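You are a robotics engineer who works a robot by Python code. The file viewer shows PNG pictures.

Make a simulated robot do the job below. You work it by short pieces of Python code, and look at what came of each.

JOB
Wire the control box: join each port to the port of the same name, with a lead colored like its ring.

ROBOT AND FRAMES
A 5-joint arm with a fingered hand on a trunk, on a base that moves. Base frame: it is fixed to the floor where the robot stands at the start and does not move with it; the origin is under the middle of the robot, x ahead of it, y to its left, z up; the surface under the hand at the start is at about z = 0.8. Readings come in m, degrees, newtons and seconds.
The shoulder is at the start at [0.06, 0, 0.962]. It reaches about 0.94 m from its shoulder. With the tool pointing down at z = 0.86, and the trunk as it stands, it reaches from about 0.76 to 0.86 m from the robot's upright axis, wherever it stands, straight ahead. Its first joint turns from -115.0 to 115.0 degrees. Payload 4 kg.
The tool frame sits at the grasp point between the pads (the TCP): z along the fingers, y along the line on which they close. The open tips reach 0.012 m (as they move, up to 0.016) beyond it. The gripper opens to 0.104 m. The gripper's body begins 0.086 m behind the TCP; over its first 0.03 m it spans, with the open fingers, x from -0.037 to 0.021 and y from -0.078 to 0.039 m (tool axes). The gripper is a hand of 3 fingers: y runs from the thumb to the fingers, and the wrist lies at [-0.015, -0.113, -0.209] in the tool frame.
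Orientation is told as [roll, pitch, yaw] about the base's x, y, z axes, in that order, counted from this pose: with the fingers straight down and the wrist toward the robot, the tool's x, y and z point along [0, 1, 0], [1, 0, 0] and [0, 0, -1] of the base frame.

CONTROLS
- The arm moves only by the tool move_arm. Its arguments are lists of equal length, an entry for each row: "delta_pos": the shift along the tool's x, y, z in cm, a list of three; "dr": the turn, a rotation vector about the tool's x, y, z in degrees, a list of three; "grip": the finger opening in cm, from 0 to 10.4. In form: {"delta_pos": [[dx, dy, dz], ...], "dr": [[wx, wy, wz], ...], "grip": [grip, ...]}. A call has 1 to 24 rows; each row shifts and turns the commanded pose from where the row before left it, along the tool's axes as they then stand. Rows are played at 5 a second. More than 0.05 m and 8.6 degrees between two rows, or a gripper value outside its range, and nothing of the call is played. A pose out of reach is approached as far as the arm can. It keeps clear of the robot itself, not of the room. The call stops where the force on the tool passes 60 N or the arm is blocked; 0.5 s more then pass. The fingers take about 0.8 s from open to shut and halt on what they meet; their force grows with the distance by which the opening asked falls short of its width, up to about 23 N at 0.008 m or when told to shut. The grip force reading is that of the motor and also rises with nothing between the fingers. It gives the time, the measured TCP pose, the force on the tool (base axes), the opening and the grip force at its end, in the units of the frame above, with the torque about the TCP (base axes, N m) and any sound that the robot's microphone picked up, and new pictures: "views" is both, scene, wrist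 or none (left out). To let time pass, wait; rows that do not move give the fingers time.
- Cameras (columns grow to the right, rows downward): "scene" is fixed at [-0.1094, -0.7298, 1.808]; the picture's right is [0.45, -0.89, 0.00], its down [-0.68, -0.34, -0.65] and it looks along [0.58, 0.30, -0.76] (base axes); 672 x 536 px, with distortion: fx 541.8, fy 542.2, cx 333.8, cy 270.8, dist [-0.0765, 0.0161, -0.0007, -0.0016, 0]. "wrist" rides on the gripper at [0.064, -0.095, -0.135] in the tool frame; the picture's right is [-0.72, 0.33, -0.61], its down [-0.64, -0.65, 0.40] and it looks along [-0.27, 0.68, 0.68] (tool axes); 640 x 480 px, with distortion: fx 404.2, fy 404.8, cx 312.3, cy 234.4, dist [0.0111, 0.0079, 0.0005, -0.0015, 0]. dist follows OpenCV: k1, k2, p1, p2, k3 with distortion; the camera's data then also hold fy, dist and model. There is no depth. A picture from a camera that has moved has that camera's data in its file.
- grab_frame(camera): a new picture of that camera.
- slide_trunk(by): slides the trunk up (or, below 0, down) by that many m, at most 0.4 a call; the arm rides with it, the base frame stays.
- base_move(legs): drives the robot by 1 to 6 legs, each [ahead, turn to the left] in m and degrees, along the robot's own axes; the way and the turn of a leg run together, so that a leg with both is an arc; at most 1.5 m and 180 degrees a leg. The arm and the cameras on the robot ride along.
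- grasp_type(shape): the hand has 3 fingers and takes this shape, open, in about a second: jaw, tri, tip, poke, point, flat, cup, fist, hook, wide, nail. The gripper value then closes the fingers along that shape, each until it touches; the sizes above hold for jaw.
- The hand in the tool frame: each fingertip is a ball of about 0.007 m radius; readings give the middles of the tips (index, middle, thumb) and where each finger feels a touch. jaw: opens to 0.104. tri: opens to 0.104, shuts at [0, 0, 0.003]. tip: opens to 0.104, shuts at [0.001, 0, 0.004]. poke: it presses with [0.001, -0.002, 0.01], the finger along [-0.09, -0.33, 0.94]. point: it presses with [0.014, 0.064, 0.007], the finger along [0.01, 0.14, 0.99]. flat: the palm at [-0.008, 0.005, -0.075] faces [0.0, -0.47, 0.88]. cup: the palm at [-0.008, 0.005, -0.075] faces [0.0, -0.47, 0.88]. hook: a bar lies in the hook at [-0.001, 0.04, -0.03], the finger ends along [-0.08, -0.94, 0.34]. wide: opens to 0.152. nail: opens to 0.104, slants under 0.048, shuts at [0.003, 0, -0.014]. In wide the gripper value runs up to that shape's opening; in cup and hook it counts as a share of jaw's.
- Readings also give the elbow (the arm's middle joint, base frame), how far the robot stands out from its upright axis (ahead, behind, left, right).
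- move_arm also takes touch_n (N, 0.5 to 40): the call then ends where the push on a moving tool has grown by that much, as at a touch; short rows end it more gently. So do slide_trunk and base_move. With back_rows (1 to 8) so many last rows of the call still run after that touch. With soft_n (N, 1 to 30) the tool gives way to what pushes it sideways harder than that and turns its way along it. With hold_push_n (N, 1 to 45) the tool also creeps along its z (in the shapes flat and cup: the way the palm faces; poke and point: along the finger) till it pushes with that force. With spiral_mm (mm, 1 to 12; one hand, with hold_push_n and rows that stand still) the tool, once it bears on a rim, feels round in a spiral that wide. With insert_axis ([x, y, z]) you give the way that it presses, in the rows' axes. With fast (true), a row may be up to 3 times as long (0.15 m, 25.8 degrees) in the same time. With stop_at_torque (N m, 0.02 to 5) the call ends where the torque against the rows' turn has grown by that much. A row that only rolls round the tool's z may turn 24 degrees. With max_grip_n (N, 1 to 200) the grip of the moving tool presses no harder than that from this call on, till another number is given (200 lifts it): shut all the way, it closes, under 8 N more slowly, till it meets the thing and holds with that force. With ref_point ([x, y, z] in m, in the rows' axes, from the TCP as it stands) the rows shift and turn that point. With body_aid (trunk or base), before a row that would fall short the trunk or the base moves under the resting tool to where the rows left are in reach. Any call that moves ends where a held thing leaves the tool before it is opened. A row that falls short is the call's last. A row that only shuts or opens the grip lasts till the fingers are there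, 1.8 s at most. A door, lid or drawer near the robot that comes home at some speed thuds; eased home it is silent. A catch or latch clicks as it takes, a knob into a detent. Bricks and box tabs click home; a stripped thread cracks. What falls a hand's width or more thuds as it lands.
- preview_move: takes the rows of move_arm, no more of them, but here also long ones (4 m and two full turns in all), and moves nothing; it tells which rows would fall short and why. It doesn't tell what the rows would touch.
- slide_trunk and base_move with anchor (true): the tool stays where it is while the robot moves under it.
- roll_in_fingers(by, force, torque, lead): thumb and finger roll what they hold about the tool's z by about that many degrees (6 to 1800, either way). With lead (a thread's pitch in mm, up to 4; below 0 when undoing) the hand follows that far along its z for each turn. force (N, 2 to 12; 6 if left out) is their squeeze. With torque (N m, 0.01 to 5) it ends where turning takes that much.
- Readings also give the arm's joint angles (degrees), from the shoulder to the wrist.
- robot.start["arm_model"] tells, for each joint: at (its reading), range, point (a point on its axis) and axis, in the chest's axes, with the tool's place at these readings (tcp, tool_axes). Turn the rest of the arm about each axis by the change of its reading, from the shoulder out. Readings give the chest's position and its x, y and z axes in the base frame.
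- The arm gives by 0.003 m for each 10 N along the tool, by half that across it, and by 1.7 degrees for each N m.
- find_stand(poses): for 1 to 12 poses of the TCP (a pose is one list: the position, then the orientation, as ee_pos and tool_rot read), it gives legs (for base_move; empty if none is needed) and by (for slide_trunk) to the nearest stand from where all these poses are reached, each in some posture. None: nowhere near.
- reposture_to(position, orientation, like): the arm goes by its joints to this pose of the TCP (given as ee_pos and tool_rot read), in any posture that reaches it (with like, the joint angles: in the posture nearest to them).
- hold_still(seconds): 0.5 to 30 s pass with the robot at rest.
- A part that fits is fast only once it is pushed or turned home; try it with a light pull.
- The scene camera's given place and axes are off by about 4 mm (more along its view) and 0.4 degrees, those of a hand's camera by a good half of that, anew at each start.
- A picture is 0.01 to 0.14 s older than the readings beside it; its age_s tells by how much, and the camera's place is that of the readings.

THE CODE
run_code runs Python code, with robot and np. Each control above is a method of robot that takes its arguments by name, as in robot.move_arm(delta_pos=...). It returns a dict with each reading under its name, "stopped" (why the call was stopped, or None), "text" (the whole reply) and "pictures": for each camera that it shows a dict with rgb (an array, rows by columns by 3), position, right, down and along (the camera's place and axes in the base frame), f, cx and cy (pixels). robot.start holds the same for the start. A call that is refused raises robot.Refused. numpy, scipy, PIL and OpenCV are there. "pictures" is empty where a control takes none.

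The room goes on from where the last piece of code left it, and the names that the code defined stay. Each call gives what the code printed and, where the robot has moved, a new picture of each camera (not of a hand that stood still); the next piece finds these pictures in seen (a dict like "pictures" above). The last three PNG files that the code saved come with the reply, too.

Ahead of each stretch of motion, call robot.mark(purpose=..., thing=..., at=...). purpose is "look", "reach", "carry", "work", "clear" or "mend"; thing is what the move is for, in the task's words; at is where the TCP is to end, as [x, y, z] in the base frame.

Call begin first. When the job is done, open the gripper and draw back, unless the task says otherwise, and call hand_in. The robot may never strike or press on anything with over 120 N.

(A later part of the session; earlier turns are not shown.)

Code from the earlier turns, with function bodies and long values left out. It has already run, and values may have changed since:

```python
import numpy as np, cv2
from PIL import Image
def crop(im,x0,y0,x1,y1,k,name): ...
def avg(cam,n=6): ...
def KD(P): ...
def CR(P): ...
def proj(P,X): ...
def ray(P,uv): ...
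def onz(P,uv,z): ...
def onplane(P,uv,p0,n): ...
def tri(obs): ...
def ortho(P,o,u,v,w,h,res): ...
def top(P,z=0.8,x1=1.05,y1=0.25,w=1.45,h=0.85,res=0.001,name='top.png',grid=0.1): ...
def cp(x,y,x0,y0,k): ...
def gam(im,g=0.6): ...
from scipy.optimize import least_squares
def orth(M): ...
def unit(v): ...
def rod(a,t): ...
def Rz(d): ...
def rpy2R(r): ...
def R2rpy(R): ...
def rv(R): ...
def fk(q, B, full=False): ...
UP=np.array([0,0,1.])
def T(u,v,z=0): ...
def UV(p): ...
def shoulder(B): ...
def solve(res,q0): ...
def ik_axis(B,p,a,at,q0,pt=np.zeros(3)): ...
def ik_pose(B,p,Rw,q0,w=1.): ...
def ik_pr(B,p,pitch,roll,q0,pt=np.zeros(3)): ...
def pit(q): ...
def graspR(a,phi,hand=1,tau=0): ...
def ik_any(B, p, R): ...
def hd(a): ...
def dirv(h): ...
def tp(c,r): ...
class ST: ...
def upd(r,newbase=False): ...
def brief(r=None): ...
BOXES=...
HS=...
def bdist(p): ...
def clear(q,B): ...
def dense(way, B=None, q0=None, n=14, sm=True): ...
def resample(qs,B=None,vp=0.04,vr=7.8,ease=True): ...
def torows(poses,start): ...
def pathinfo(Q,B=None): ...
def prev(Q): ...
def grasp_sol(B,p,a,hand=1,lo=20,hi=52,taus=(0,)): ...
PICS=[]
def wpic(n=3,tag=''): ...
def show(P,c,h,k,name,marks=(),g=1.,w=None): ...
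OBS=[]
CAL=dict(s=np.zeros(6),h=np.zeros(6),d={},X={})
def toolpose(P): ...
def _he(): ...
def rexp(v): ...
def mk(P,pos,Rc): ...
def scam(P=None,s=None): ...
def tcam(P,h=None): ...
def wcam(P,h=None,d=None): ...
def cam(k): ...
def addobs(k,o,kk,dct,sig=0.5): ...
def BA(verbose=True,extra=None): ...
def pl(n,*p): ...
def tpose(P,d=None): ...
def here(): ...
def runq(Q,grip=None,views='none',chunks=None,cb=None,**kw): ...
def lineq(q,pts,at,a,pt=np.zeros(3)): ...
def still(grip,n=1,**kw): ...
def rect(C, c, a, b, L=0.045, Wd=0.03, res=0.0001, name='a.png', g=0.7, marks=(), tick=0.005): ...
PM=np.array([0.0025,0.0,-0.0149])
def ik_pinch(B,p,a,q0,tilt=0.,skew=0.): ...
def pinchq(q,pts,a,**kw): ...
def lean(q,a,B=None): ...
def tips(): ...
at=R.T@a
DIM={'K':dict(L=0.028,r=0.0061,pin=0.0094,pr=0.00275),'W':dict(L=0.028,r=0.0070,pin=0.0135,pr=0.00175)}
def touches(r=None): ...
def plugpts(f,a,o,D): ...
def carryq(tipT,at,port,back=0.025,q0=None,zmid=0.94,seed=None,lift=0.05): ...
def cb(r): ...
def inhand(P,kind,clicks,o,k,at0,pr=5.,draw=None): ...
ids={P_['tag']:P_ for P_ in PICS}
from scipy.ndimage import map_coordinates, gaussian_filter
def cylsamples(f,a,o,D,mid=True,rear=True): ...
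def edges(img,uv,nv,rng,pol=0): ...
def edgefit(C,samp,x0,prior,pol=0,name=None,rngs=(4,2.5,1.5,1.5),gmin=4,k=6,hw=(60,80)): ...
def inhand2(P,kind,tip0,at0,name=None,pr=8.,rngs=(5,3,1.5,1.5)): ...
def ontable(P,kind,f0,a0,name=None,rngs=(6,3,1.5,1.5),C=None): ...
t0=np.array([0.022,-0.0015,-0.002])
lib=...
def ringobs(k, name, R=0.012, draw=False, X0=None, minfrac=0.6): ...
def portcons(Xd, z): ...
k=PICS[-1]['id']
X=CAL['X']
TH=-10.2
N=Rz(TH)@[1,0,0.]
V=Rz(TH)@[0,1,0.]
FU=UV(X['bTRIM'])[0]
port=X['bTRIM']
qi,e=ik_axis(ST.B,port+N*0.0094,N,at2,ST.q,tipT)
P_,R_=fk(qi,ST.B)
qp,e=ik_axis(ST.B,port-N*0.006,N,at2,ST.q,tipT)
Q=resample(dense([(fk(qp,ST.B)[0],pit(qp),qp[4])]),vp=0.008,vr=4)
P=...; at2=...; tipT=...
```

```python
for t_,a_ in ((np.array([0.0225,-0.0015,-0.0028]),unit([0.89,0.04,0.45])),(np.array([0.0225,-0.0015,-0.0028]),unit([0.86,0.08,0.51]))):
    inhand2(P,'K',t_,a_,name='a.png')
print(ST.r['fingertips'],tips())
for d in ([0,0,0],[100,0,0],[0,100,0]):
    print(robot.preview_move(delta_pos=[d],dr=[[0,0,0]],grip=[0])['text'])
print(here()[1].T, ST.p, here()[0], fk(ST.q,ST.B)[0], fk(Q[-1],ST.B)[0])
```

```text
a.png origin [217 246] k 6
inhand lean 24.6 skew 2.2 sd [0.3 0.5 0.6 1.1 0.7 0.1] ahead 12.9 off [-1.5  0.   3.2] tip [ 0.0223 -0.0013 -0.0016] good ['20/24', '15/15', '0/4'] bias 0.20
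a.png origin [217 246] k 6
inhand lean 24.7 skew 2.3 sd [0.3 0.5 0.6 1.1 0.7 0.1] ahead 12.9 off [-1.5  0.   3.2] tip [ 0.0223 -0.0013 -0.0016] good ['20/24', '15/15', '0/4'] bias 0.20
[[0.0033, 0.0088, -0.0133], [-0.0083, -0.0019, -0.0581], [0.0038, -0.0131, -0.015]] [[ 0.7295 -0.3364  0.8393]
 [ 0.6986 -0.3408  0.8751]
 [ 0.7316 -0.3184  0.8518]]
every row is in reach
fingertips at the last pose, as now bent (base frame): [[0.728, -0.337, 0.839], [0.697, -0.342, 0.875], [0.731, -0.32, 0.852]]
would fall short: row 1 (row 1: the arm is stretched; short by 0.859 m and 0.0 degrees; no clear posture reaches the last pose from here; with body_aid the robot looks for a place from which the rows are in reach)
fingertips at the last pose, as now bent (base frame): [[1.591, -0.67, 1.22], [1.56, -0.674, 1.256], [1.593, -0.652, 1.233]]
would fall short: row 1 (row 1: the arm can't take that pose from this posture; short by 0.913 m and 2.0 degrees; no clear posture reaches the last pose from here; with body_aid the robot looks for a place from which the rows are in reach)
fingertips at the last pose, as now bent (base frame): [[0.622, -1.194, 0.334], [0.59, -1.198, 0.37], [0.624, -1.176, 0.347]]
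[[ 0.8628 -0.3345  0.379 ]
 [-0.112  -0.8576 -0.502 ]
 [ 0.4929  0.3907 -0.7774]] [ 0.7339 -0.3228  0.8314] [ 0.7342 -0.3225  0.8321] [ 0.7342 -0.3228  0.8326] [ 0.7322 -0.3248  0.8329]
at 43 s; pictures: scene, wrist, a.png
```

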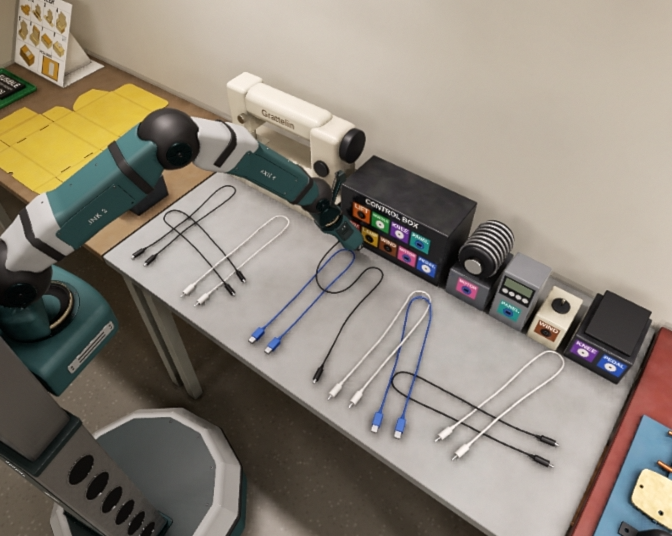

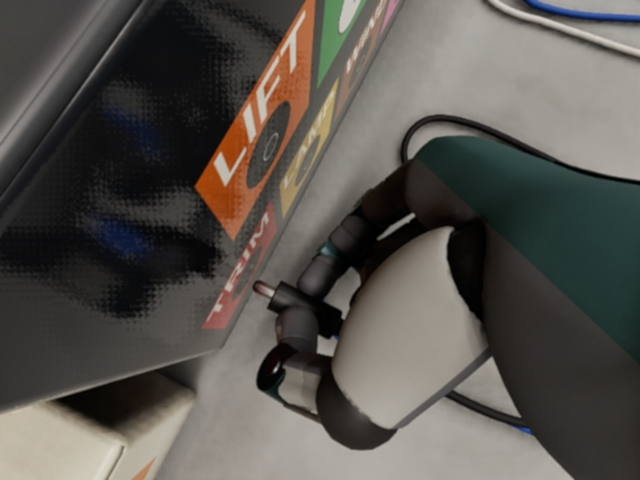

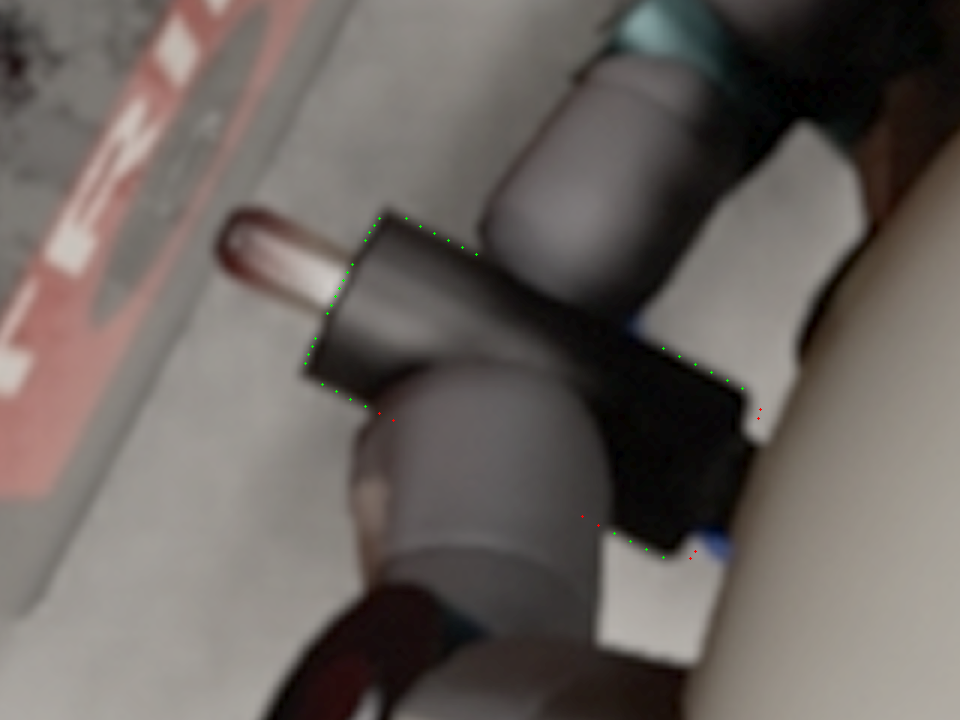

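```python
lib=r'''
def edgefit(C,samp,x0,prior,pol=0,name=None,rngs=(4,2.5,1.5,1.5),gmin=4,k=6,hw=(60,80)):
    img=gaussian_filter(C['rgb'].astype(float),(.5,.5,0)); x=np.array(x0,float)
    for rng in rngs:
        P,Nn,tag=samp(x); uv=proj(C,P); nv=proj(C,P+Nn*1e-4)-uv; nv/=np.linalg.norm(nv,axis=1)[:,None]
        off,g=edges(img,uv,nv,rng,pol); E=uv+nv*off[:,None]; w=np.clip((g-gmin)/10,0,1)/0.25
        w*=(uv[:,0]>2)&(uv[:,0]<C['rgb'].shape[1]-3)&(uv[:,1]>2)&(uv[:,1]<C['rgb'].shape[0]-3)
        def res(x):
            e=(((proj(C,samp(x)[0])-E)*nv).sum(1)+x[-1])*w
            sc_=1.5 if rng<2 else 4.
            e=np.sign(e)*sc_*np.sqrt(np.log1p((e/sc_)**2))
            return np.r_[e,prior(x),x[-1]/0.3]
        r=least_squares(res,x,max_nfev=30); x=r.x
    sd=np.sqrt(np.diag(np.linalg.pinv(r.jac.T@r.jac)))
    uv=proj(C,samp(x)[0]); e=((uv-E)*nv).sum(1)+x[-1]; good=(w>1)&(abs(e)<.6)
    score=np.sum(np.clip(w/4,0,1)*np.exp(-.5*(e/.3)**2))-.15*np.sum(prior(x)**2)
    return dict(x=x,sd=sd,good=good,tag=tag,uv=uv,score=score)
def drawfit(C,F,name,k=5,hw=(60,85),marks=()):
    c=F['uv'].mean(0); im=show(C,c,hw[0],k,None,w=hw[1],g=.7,marks=marks); o=np.array([int(round(c[0]-hw[1])),int(round(c[1]-hw[0]))])
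    for u,gd in zip(F['uv'],F['good']): cv2.circle(im,tuple(np.round((u-o)*k+(k-1)/2).astype(int).tolist()),1,(0,255,0) if gd else (255,0,0),-1)
    Image.fromarray(im).save(name); print(name,'origin',o,'k',k)
def gstr(F): return [f"{F['good'][F['tag']==t].sum()}/{(F['tag']==t).sum()}" for t in np.unique(F['tag'])]
DIM['K']['L']=0.0273
def inhand2(P,kind,tip0,at0,name=None,pr=8.,rngs=(5,3,1.5,1.5),port=None):
    C=tcam(P); D=DIM[kind]; ft=np.array(P['r']['fingertips']); mid=(ft[0]+ft[2])/2; dl=unit(ft[0]-ft[2])
    f0=tip0-at0*D['pin']; e1=unit(np.cross(at0,[0,1,0])); e2=np.cross(e1,at0)
    def get(x): return f0+x[:3]/1000, unit(at0+np.radians(x[3])*e1+np.radians(x[4])*e2)
    def prior(x):
        f,a=get(x); c=f+a*((mid-f)@a); return np.r_[(c-mid)@dl/0.0005,np.cross(c-mid,dl)/0.004,x[3]/pr,x[4]/pr]
    F=max([edgefit(C,lambda x:cylsamples(*get(x),C['position'],D,mid=False),[0,0,0,d1,d2,0],prior,pol=1 if kind=='K' else 0,rngs=rngs) for d1,d2 in ((0,0),(5,3.4),(-5,-3.4),(-4,3),(4,-3))],key=lambda F:F['score'])
    f,a=get(F['x']); c=f+a*((mid-f)@a); tip=f+a*D['pin']
    print('inhand lean %.1f skew %.1f'%(np.degrees(np.arctan2(a[2],abs(a[0]))),np.degrees(np.arcsin(a[1]))),'ahead %.1f'%((f-mid)@a*1000),'off',((c-mid)*1000).round(1),'tip',tip,'good',gstr(F),'score %.1f'%F['score'])
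    mk_=[proj(C,tip)[0]]
    if port is not None:
        p,R=tpose(P); print('   tip-port',(UV(p+R@tip-port)*1000).round(1),'axis off (v,z deg)',np.degrees(UV(R@a)[1:]).round(1)); mk_+=list(proj(wcam(P),[port,port+V*.012,port-V*.012]))
    if name: drawfit(C,F,name,marks=mk_,hw=(60,95))
    return tip,a
def ontable(P,kind,f0,a0,name=None,rngs=(6,3,1.5,1.5),C=None,spread=0.003):
    C=C or wcam(P); D=DIM[kind]; h0=hd(a0); f0=np.r_[f0[:2],CAL['z']+D['r']]; s_=spread*1000
    def get(x): return f0+x[:3]/1000, unit(dirv(h0+x[3])+UP*np.radians(x[4]))
    F=max([edgefit(C,lambda x:cylsamples(*get(x),C['position'],D),[d1,d2,0,0,0,0],lambda x:np.r_[x[2]/0.3,x[4]/1.5,x[:2]/10,x[3]/15],pol=1 if kind=='K' else 0,rngs=rngs) for d1,d2 in ((0,0),(s_,0),(-s_,0),(0,s_),(0,-s_))],key=lambda F:F['score'])
    f,a=get(F['x']); print('ontable front',f,'moved',F['x'][:2].round(1),'hd %.1f pitch %.1f'%(hd(a),F['x'][4]),'good',gstr(F),'score %.1f'%F['score'])
    if name: drawfit(C,F,name)
    a[2]=0; return f,unit(a)
def tiprel(tipT,port):
    p,R=here(); return (UV(p+R@tipT-port)*1000).round(1)
def push(tipT,at,port,depths,touch=5,first=None,**kw):
    Q=lineq(ST.q,[port+N*d for d in depths],at,N,tipT)
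    r=runq(Q,touch_n=touch,**kw); brief(); print('tip-port (if not slid)',tiprel(tipT,port)); return r
'''
open('lib11.py','w').write(lib); exec(lib)
tipT,at2=inhand2(P,'K',tipT,at2,port=port)
robot.mark(purpose="work",thing="black lead's first plug into the control box's TRIM port",at=fk(qi,ST.B)[0].tolist())
r=push(tipT,at2,port,[-0.004,-0.0035]+list(np.arange(-0.0025,0.0125,0.001)),touch=5)
P=wpic(tag='push'); inhand2(P,'K',tipT,at2,name='a.png',port=port);
```

```text
inhand lean 24.2 skew 1.9 ahead 12.9 off [-1.5  0.1  3.4] tip [ 0.0224 -0.0013 -0.0017] good ['20/24', '15/15', '4/4'] score 35.7
   tip-port [-4.1  2.9 -1.9] axis off (v,z deg) [0.2 0.6]
t 46.4 uvz [ 0.7853 -0.1906  0.8343] F(uvz) [-0.8  0.4  0.3] M [0.01, -0.06, 0.02] w 0.0052 ff 14.1 q [32.  59.4 77.8 20.8 80. ] stop: stopped in row 13: the force on the tool changed by as much as was asked; the commanded pose now lies on the row's line, as far along as the tool got
   | touch: [[0.0039, 0.0044, -0.0096], -, [0.0049, -0.0084, -0.0102]]
   | joints allow a turn about the tool's z of: [20.0, 0.0]
   | stopped in row 13: the force on the tool changed by as much as was asked; the commanded pose now lies on the row's line, as far along as the tool got
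tip-port (if not slid) [ 1.5 -0.3  0.2]
inhand lean 21.0 skew 0.0 ahead 12.5 off [-1.   0.5  2.7] tip [ 0.0224 -0.0018 -0.0036] good ['19/24', '15/15', '4/4'] score 33.1
   tip-port [2.4 0.2 2.2] axis off (v,z deg) [0.1 3.8]
a.png origin [204 245] k 5
at 46 s; pictures: scene, wrist, a.png
```

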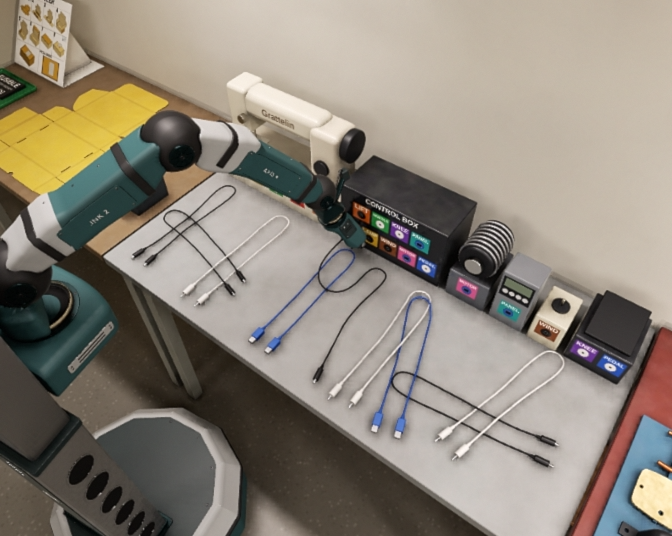

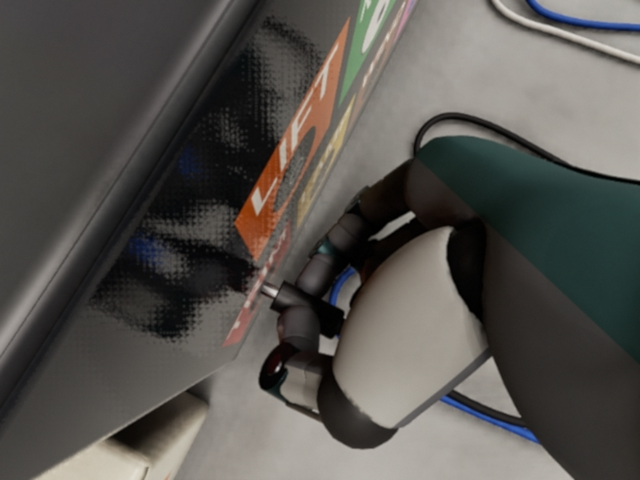

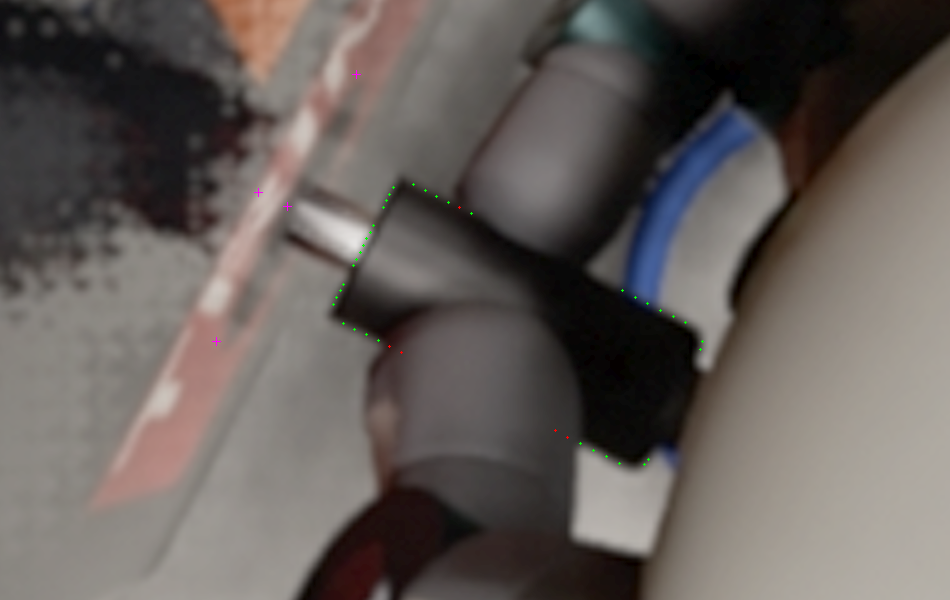

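```python
def press(F=10,n=5,spiral=None,**kw):
    p,R=here(); ax=(R.T@N).tolist()
    if spiral: kw['spiral_mm']=spiral
    r=upd(robot.move_arm(delta_pos=[[0,0,0]]*n,dr=[[0,0,0]]*n,grip=[ST.grip]*n,hold_push_n=F,insert_axis=ax,**kw)); brief(); return r
r=press(10,4,spiral=2); print(tiprel(tipT,port),r['fingertips'])
P=wpic(tag='press'); inhand2(P,'K',tipT,at2,name='a.png',port=port);
```

```text
t 63.2 uvz [ 0.7892 -0.1896  0.8325] F(uvz) [-2.6  3.4  0.4] M [-0.04, -0.01, 0.02] w 0.0045 ff 14.0 q [31.9 59.2 79.1 17.8 81.1] stop: None
   | mean force: [-5.36, 1.75, -0.14]
   | touch: [[0.006, 0.0042, -0.0099], -, [0.0059, -0.0093, -0.0086]]
   | out of reach, approached as far as the arm can: row 4 (row 4: the arm can't take that pose from this posture; short by 0.0 m and 0.0 degrees)
   | joints allow a turn about the tool's z of: [20.0, 0.0]
   | the tool went since the first touch: [0.0017, 0.0003, -0.0004]
[ 5.   0.4 -1. ] [[0.0035, 0.0074, -0.0125], [-0.0083, -0.0019, -0.0581], [0.005, -0.0134, -0.0147]]
inhand lean 20.8 skew 0.5 ahead 10.8 off [-0.8  0.5  2. ] tip [ 0.0224 -0.0024 -0.0044] good ['17/24', '14/15', '3/4'] score 28.3
   tip-port [ 4.5 -0.8  2.2] axis off (v,z deg) [-1.2  5.7]
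a.png origin [204 246] k 5
at 63 s; pictures: scene, wrist, a.png
```

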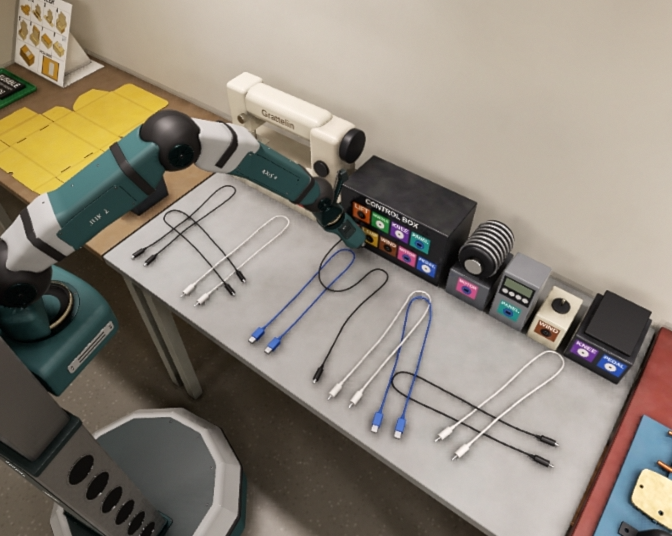

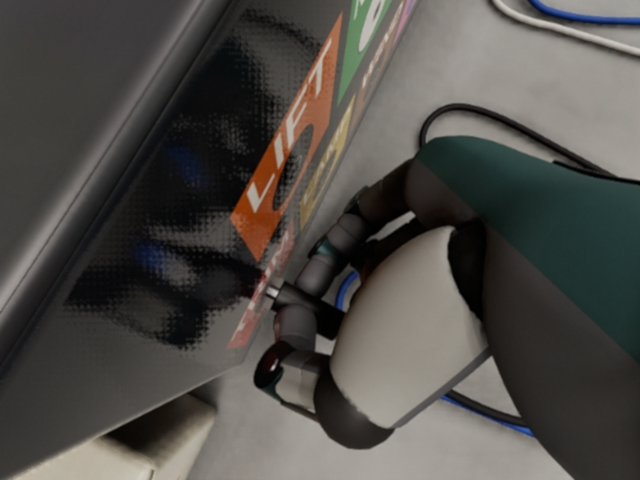

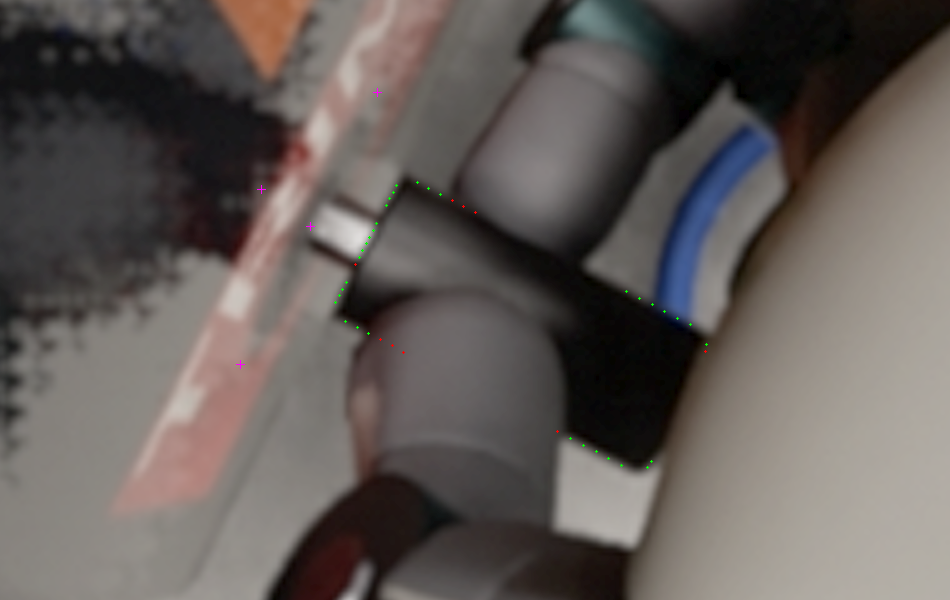

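```python
def shift(ds,grip=None,**kw):
    # ds: cumulative (u,v,z) offsets in mm from the present pose; keeps the plug axis as it is
    p,R=here(); at_=R.T@N; Q=lineq(ST.q,[p+T(*np.array(d)/1000) for d in ds],at_,N)
    r=runq(Q,grip=grip,**kw); brief(); return r
r=shift([(0,0.3,1.5),(0.5,0.5,2.5)]+[(u,0.5,2.5) for u in (2,3.5,5,6.5,8,9.5)],touch_n=12); print(tiprel(tipT,port),r['fingertips'])
P=wpic(tag='press'); inhand2(P,'K',tipT,at2,name='a.png',port=port);
```

```text
t 65.2 uvz [ 0.7967 -0.1906  0.8335] F(uvz) [-9.3 -0.2 -1.4] M [-0.02, -0.04, -0.03] w 0.0048 ff 13.8 q [31.6 60.1 76.9 19.1 81.6] stop: None
   | touch: [[0.006, 0.004, -0.0091], -, [0.0051, -0.0076, -0.0103]]
   | joints allow a turn about the tool's z of: [20.0, 0.0]
   | heard: snap
[12.6 -0.8  0. ] [[0.0047, 0.0085, -0.0127], [-0.0083, -0.0019, -0.0581], [0.0045, -0.0125, -0.0145]]
inhand lean 21.2 skew 0.9 ahead 9.1 off [-1.   0.1  2.5] tip [ 0.0209 -0.0016 -0.0045] good ['15/24', '2/15', '3/4'] score 14.2
   tip-port [10.9 -0.7  2.9] axis off (v,z deg) [-1.6  5.1]
a.png origin [208 247] k 5
at 65 s; pictures: scene, wrist, a.png
```

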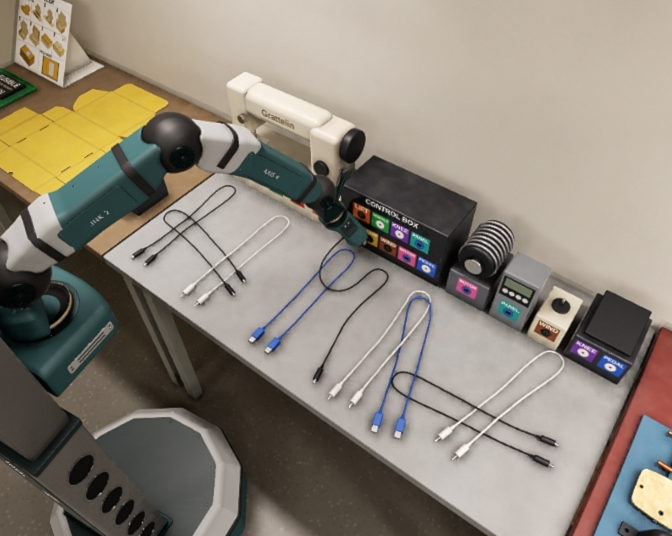

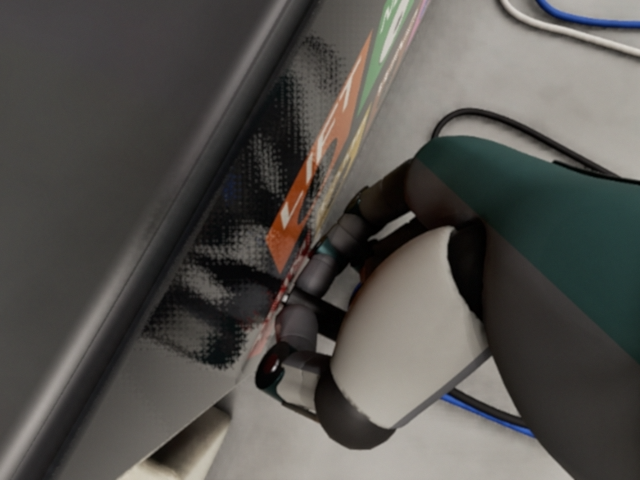

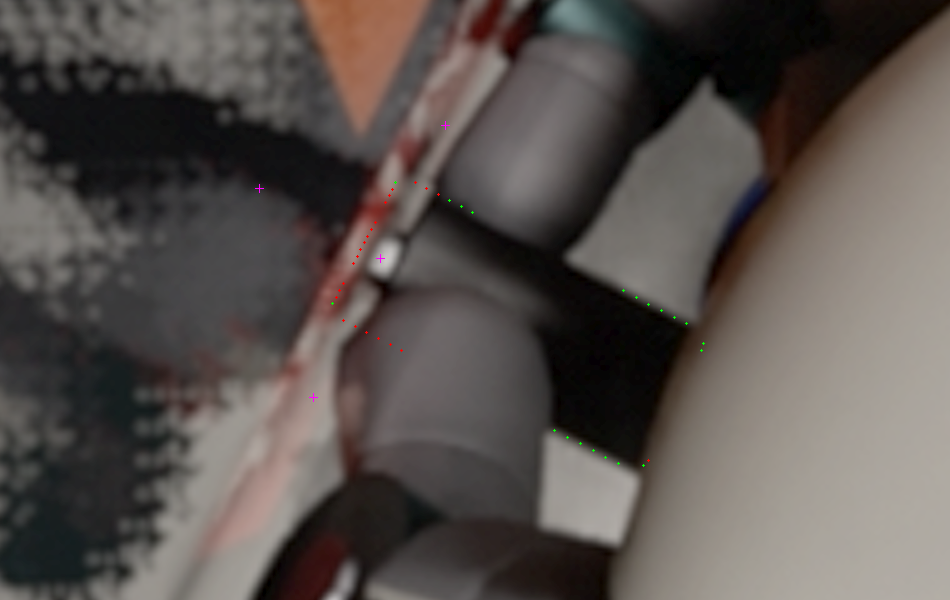

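```python
r=shift([(-1.5,0,0),(-3,0,0),(-4,0,0),(-4,0,0),(-4,0,0),(-4,0,0)]); print(tiprel(tipT,port),r['fingertips'])
P=wpic(tag='pull'); show(P,(290,300),45,7,'a.png',w=65,g=.7);
```

```text
t 66.5 uvz [ 0.7964 -0.1903  0.8337] F(uvz) [-1.7 -0.5 -1.5] M [0.0, 0.0, -0.01] w 0.0052 ff 13.7 q [31.6 59.8 77.7 18.3 81.1] stop: None
   | mean force: [-1.14, -0.43, -2.54]
   | touch: [[0.005, 0.0043, -0.0088], -, [0.0049, -0.0083, -0.01]]
   | joints allow a turn about the tool's z of: [20.0, 0.0]
[12.2 -0.1  0.3] [[0.0034, 0.009, -0.013], [-0.0083, -0.0019, -0.0581], [0.005, -0.013, -0.0152]]
a.png origin 225 255 k 7
at 67 s; pictures: scene, wrist, a.png
```

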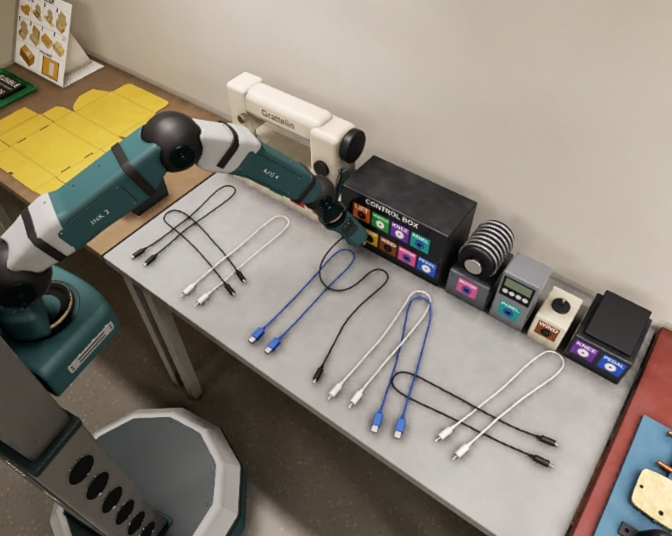

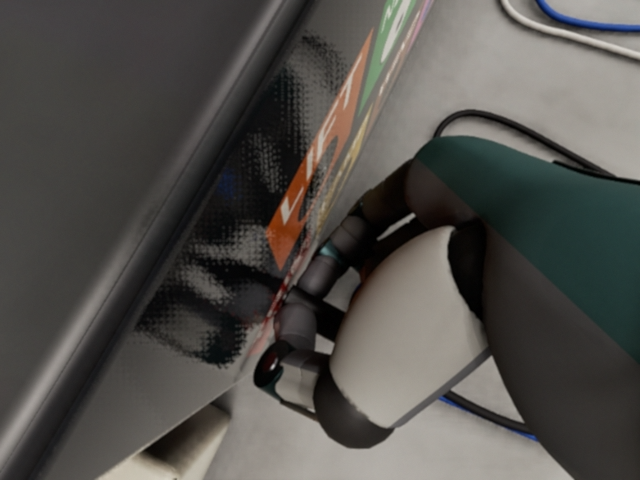

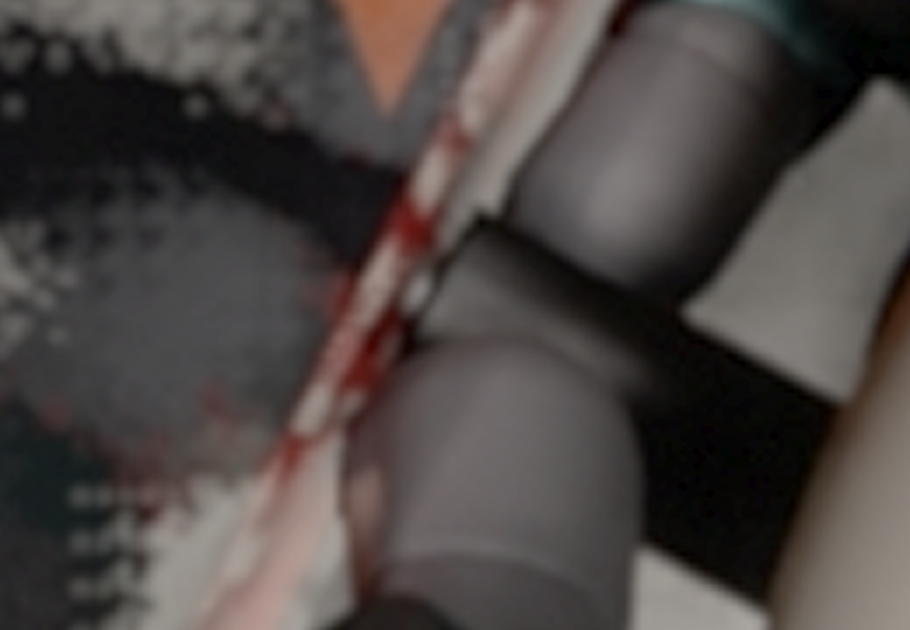

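```python
r=shift([(-1.5,0,-0.5),(-2.5,0,-0.8),(-2.5,0,-0.8),(-2.5,0,-0.8),(-2.5,0,-0.8)]); print(tiprel(tipT,port),r['fingertips'])
P=wpic(tag='pull'); show(P,(290,300),45,7,'a.png',w=65,g=.7);
S=avg('scene',4); Cs=scam(S)
top(Cs,z=0.805,x1=0.85,y1=-0.1,w=0.5,h=0.55,res=0.0006,name='b.png');
```

```text
t 67.6 uvz [ 0.795  -0.1897  0.8344] F(uvz) [ 4.8  1.1 -0.6] M [0.0, 0.05, 0.03] w 0.0051 ff 14.3 q [31.7 59.6 78.  18.  80.9] stop: None
   | mean force: [4.15, 0.15, -1.05]
   | touch: [[0.005, 0.0043, -0.0091], -, [0.0056, -0.0076, -0.01]]
   | joints allow a turn about the tool's z of: [20.0, 0.0]
[10.8  0.5  1. ] [[0.0026, 0.0077, -0.0133], [-0.0083, -0.0019, -0.0581], [0.005, -0.013, -0.0152]]
a.png origin 225 255 k 7
at 68 s; pictures: scene, wrist, a.png, b.png
```

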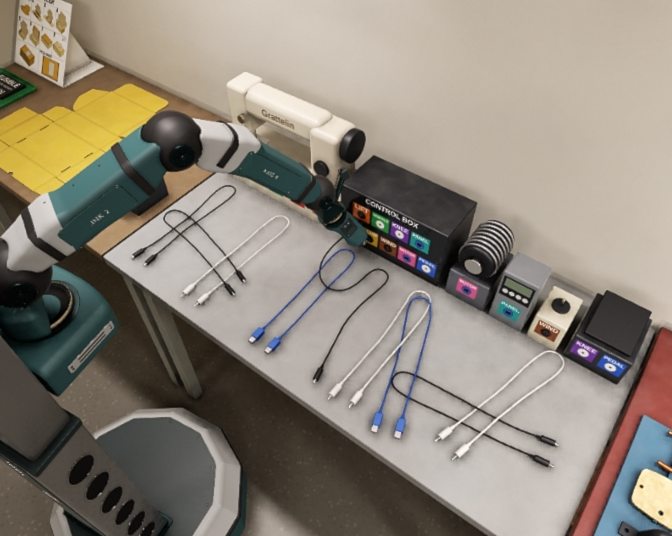

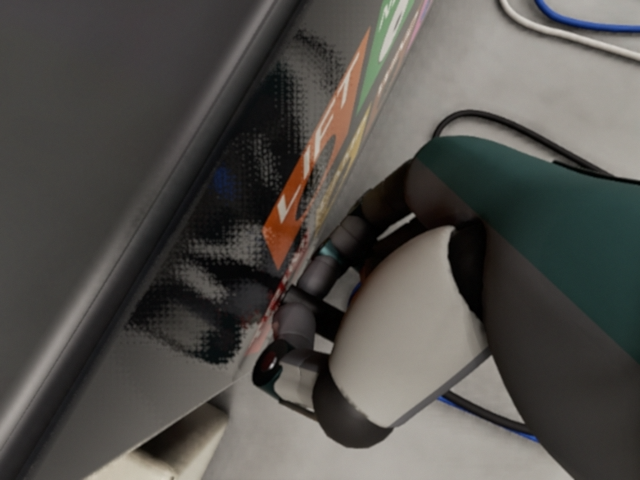

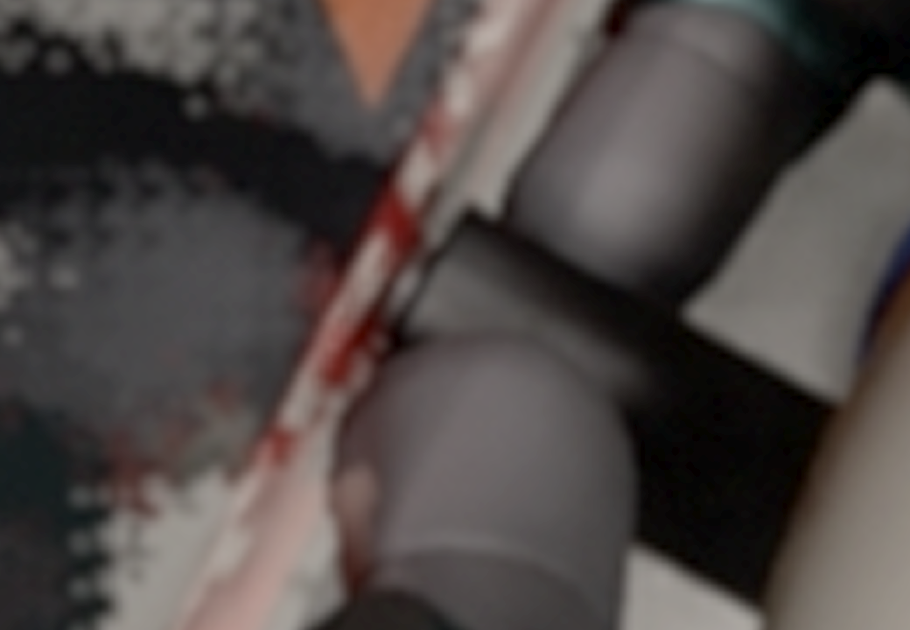

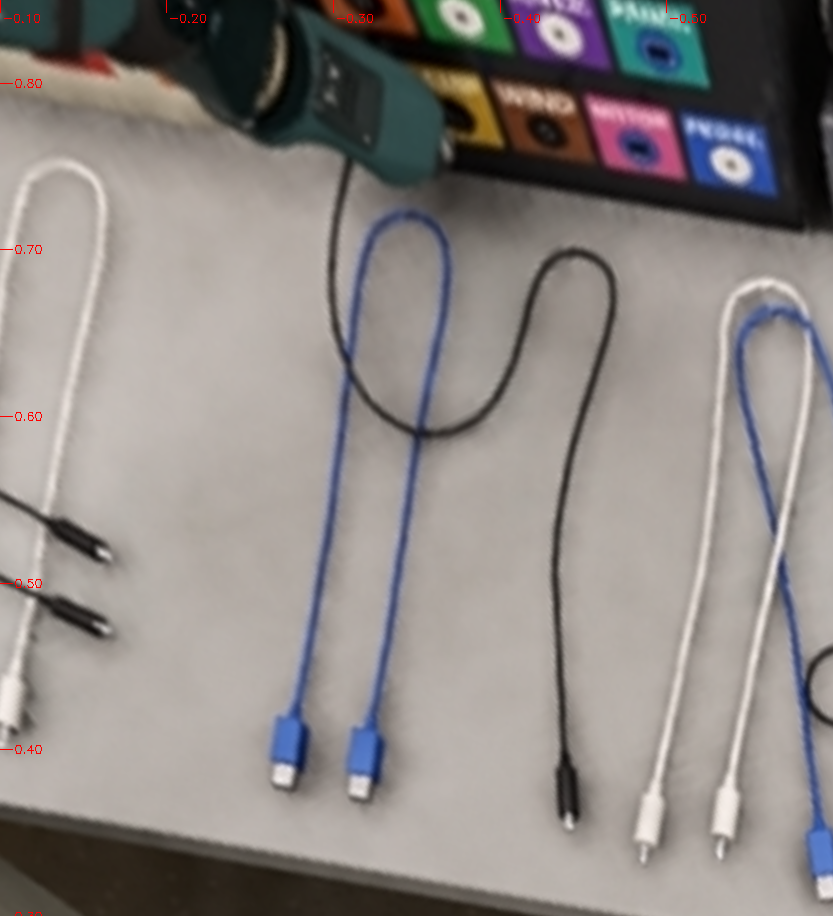

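```python
lib=r'''
def graspq(B,pc,a,hand=1,phi=32,**kw):
    R=graspR(a,phi,hand); q,_=ik_any(B,pc-R@PM,R)
    return ik_pinch(B,pc,a,q,**kw)
def release(g=2.2,up=0.03):
    # returns joint rows that back the open hand off the plug
    p,R=here(); q=ST.q; d=unit(-R[:,2]*1.0-N*0.35)
    return np.array([ik_pr(ST.B,p+d*s_,pit(q),q[4],q)[0] for s_ in (0,0.004,0.012,0.024)])
def toplug(pc,a,hand=1,h=0.018,q0=None,zmid=0.95,fromport=True,phi=32):
    q0=ST.q if q0 is None else q0; p=fk(q0,ST.B)[0]
    qg,e=graspq(ST.B,pc,a,hand,phi); qh,e2=ik_pinch(ST.B,pc+UP*h,a,qg); ph=fk(qh,ST.B)[0]
    print('grasp',qg.round(),'err',round(e,2),'lean %.1f'%lean(qg,a),'clear',clear(qg,ST.B))
    p1=p-N*0.06+UP*0.05 if fromport else p
    pm=0.55*ph+0.45*p1; pm[2]=zmid; sg=np.sign(qh[4]-q0[4])*min(1,abs(qh[4]-q0[4])/100)
    way=([(p1,pit(q0)+4*abs(sg),q0[4]+10*sg)] if fromport else [])+[(pm,(pit(q0)+pit(qh))/2,(q0[4]+qh[4])/2),(ph+UP*0.07,pit(qh),qh[4]-4*sg),(ph,pit(qh),qh[4])]
    Q=resample(dense(way,q0=q0)); return Q
def pinchpt(f,a,back=0.020): 
    c=f-a*back; c[2]=0.8087; return c
'''
open('lib12.py','w').write(lib); exec(lib)
addobs('s',(210,130),5,{'dLAMP':(226,238),'dNEEDLE':(327,295),'dTRIM':(436,351)},0.4)
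addobs('s',(430,210),5,{'dPANEL':(390,512),'dWIND':(578,613),'dKNEE':(765,714),'dPEDAL':(901,787)},0.4)
BA(False,extra=portcons); X=CAL['X']
print([ringobs('s',n_) for n_ in ('dLAMP','dNEEDLE','dTRIM','dWIND','dKNEE','dPEDAL')])
BA(False,extra=portcons); X=CAL['X']
for n_ in sorted(X):
    if n_[0] in 'd': print(n_,UV(X[n_]))
f,a=ontable(ids['grip2'],'K',np.array([0.3612,-0.4418,0]),dirv(181.5))
f,a=ontable(None,'K',np.array([0.3612,-0.4418,0]),dirv(181.5),C=scam(S),rngs=(2,1.2,1),spread=0.002)
pc=pinchpt(f,a)+np.cross(a,UP)*0.002; print(pc)
Qr=release(); Q=np.r_[Qr,toplug(pc,a,q0=Qr[-1])]; pathinfo(Q[4:])
```

```text
[('dLAMP', [-0.2, 0.5], np.float64(1.0), np.float64(-0.03)), ('dNEEDLE', [0.2, -0.0], np.float64(1.0), np.float64(-0.25)), ('dTRIM', [-0.3, 0.3], np.float64(0.68), np.float64(0.13)), ('dWIND', [0.0, 0.2], np.float64(0.57), np.float64(0.02)), ('dKNEE', [-0.1, 0.0], np.float64(1.0), np.float64(-0.16)), ('dPEDAL', [-0.1, 0.0], np.float64(1.0), np.float64(-0.19))]
dKNEE [ 0.8027 -0.7973  0.8442]
dLAMP [0.8026 0.1327 0.8442]
dLIFT [ 0.8035 -0.0917  0.8435]
dMOTOR [ 0.8039 -0.5175  0.8452]
dNEEDLE [0.8027 0.0575 0.8442]
dPANEL [ 0.8031 -0.6222  0.8443]
dPEDAL [ 0.8029 -0.8572  0.8443]
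dTRIM [ 0.8019 -0.0176  0.844 ]
dWIND [ 0.8031 -0.7119  0.8443]
ontable front [ 0.3613 -0.4427  0.807 ] moved [ 0.1 -0.9] hd -175.2 pitch 0.6 good ['24/36', '15/15', '2/4'] score 29.8
ontable front [ 0.3598 -0.4417  0.807 ] moved [-1.4  0.1] hd -176.3 pitch 0.8 good ['36/36', '15/15', '4/4'] score 51.7
[ 0.3796 -0.4385  0.8087]
grasp [  59.   81.   47.   98. -147.] err 0.0 lean 23.0 clear (np.float64(0.019825524154996516), 6)
rows 30 min clear 0.038 part 6 row 29 qmin [  34.   45.   49.   18. -147.] qmax [59. 78. 90. 99. 78.]
at 68 s; pictures: none, as the robot has not moved
```

```python
f,a=ontable(ids['grip2'],'K',np.array([0.3612,-0.4418,0]),dirv(181.5)); a=dirv(184.3)
pc=pinchpt(f,a)+np.cross(a,UP)*0.002
Qr=release(); q=Qr[-1]; p=fk(q,ST.B)[0]
pe=T(0.60,-0.07,0.94)
Q=np.r_[Qr,resample(dense([(p-N*0.06+UP*0.05,pit(q)+4,q[4]-10),(pe,192,-25)],q0=q))]; pathinfo(Q[4:])
robot.mark(purpose="clear",thing="black lead's plug in the control box's TRIM port",at=pe.tolist())
r=runq(Q,grip=[2.0]*len(Q)); brief()
P=wpic(tag='retreat1'); Image.fromarray(P['rgb']).save('a.png')
robot.mark(purpose="reach",thing="black lead for TRIM, second plug",at=pc.tolist())
r=upd(robot.base_move(legs=[[0,-48]]),True); brief(); print(ST.B,r['stands out'])
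Q=toplug(pc,a,fromport=False,zmid=0.93); pathinfo(Q)
r=runq(Q); brief(); P=wpic(tag='pregrasp')
f,a=ontable(P,'K',f,a,name='b.png'); print(tips(),pinchpt(f,a))
```

```text
ontable front [ 0.3613 -0.4427  0.807 ] moved [ 0.1 -0.9] hd -175.2 pitch 0.6 good ['24/36', '15/15', '2/4'] score 29.8
rows 18 min clear 0.045 part 6 row 0 qmin [ 22.  43.  86.  18. -25.] qmax [34. 53. 91. 61. 78.]
t 72.8 uvz [ 0.599  -0.0716  0.9401] F(uvz) [-0.6  0.5  0.4] M [0.01, 0.01, -0.02] w 0.0207 ff 0.1 q [ 22.2  42.6  88.4  61.1 -25.3] stop: None
   | joints allow a turn about the tool's z of: [0.0, 0.0]
t 75.5 uvz [ 0.3641 -0.4228  0.9393] F(uvz) [ 0.1  0.1 -0.3] M [0.0, -0.02, 0.01] w 0.0207 ff 0.1 q [ 22.2  42.6  88.3  61.2 -25.1] stop: None
[  0.0873  -0.0004   1.1424 -47.9953] [0.626, 0.286, 0.326, 0.326]
grasp [   6.   78.   54.   96. -140.] err 0.0 lean 28.7 clear (np.float64(0.01770525505946698), 6)
rows 19 min clear 0.036 part 6 row 18 qmin [   5.   43.   56.   63. -140.] qmax [ 21.  76.  87.  98. -29.]
t 79.9 uvz [ 0.4485 -0.364   0.8134] F(uvz) [0.5 0.2 0.8] M [0.0, 0.0, -0.01] w 0.0207 ff 0.1 q [   5.5   75.1   56.6   96.3 -140. ] stop: None
   | joints allow a turn about the tool's z of: [0.0, 0.0]
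ontable front [ 0.3616 -0.442   0.8071] moved [0.3 0.7] hd -175.9 pitch -0.7 good ['19/36', '15/15', '2/4'] score 31.9
b.png origin [192 264] k 5
[[ 0.3806 -0.4207  0.8274]
 [ 0.4081 -0.4411  0.8513]
 [ 0.3833 -0.4563  0.828 ]] [ 0.3815 -0.4406  0.8087]
at 80 s; pictures: scene, wrist, a.png, b.png
```

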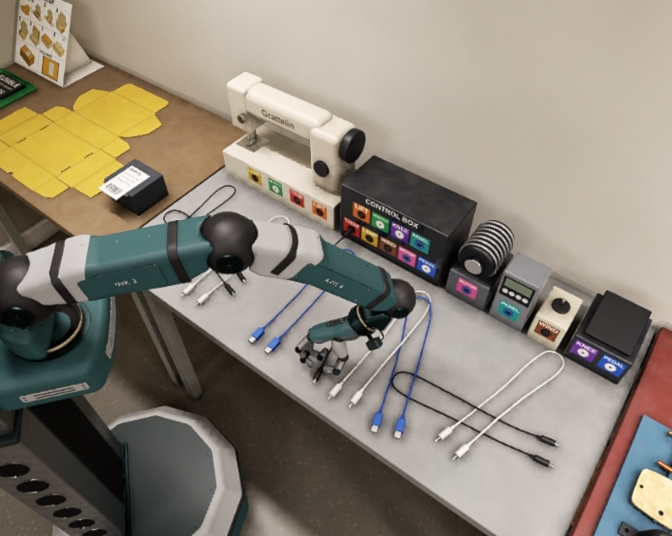

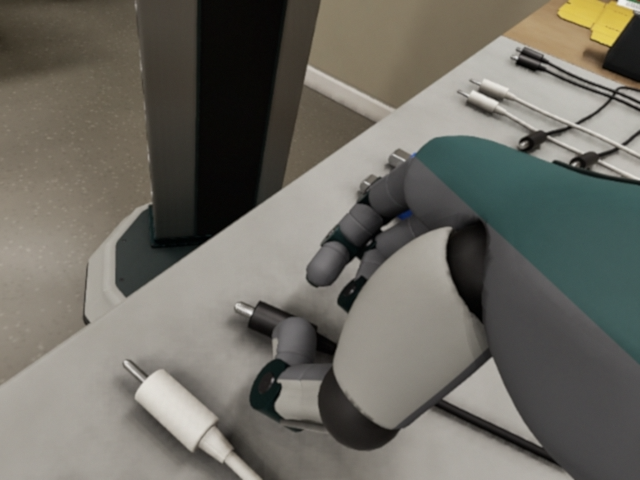

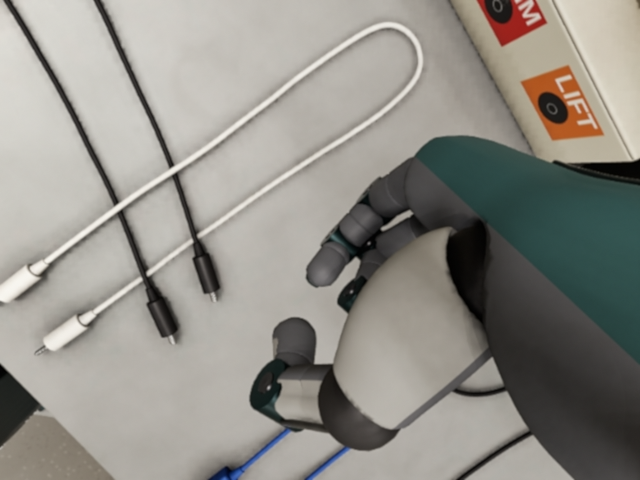

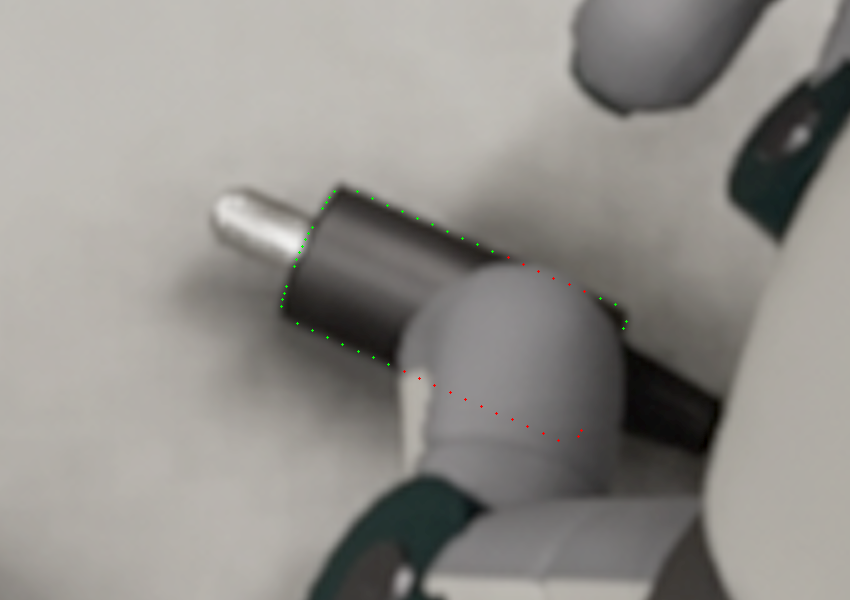

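```python
lib=r'''
def descend(pc,a,touch=3.5,grip=None,**kw):
    p,R=here(); pn=p+R@PM; h0=pn[2]-pc[2]; d=np.r_[(pn-pc)[:2],0]
    hs=[h for h in (0.03,0.02,0.013,0.009) if h<h0-0.003]; hs=[h0-0.002]+hs+[0.006,0.004]+list(np.arange(0.0028,-0.0061,-0.0012))
    Q=pinchq(ST.q,[pc+UP*h+d*(0.3 if i==0 else 0) for i,h in enumerate(hs)],a,**kw)
    r=runq(Q,touch_n=touch,grip=None if grip is None else [grip]*len(Q)); brief(); t=tips(); print('tips-pc mm',((t[[0,2]]-pc)*1000).round(1).tolist(),'lean %.1f'%lean(ST.q,a))
    return t[[0,2],2].mean()-pc[2]
def shut(F=6,push=3):
    p,R=here(); dn=(R.T@-UP).tolist()
    r=upd(robot.move_arm(delta_pos=[[0,0,0]]*2,dr=[[0,0,0]]*2,grip=[0,0],max_grip_n=F,hold_push_n=push,insert_axis=dn)); ST.grip=0; brief(); print(tips()[[0,2]].round(4).tolist())
def lift(a,F=16,hs=(0.004,0.012,0.020,0.028,0.036),**kw):
    p,R=here(); pm=p+R@PM; at=R.T@a
    Ql=lineq(ST.q,[pm+UP*h for h in hs],at,a,PM)
    r=runq(Ql,max_grip_n=F); brief(); return r
'''
open('lib13.py','w').write(lib); exec(lib)
pc=pinchpt(f,a)+np.cross(a,UP)*0.002
h=descend(pc,a)
if h<0.0015:
    shut(); P=wpic(tag='grip'); p,R=here(); at=R.T@a; tip0=R.T@(f+a*DIM['K']['pin']-p)
    tipT,at2=inhand2(P,'K',tip0,at,name='a.png')
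```

```text
t 82.6 uvz [ 0.4478 -0.3639  0.7946] F(uvz) [ 0.1 -0.2  1.6] M [-0.02, -0.01, -0.01] w 0.0204 ff 0.0 q [   5.7   78.5   53.5   96.5 -139.4] stop: stopped in row 11: the force on the tool changed by as much as was asked; the commanded pose now lies on the row's line, as far along as the tool got
   | touch: [-, -, [-0.0019, -0.0195, -0.0078]]
   | joints allow a turn about the tool's z of: [0.0, 0.0]
   | stopped in row 11: the force on the tool changed by as much as was asked; the commanded pose now lies on the row's line, as far along as the tool got
tips-pc mm [[-1.3, 18.6, -1.0], [1.0, -17.0, -0.5]] lean 29.3
t 84.3 uvz [ 0.4477 -0.3644  0.7938] F(uvz) [ 0.2 -0.1  2.8] M [0.0, -0.01, 0.01] w 0.0082 ff 6.2 q [   5.7   78.7   53.2   96.6 -139.4] stop: None
   | mean force: [0.97, -0.06, 3.27]
   | touch: [[0.0029, 0.0045, -0.0129], -, [0.0012, -0.0087, -0.0144]]
   | joints allow a turn about the tool's z of: [0.0, 0.0]
[[0.3783, -0.4292, 0.8088], [0.3822, -0.4508, 0.8079]]
inhand lean 29.5 skew -0.7 ahead 18.0 off [-0.5 -0.2  0.9] tip [ 0.027  -0.0022 -0.0004] good ['14/24', '15/15', '0/4'] score 25.7
a.png origin [192 237] k 5
at 84 s; pictures: scene, wrist, a.png
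```

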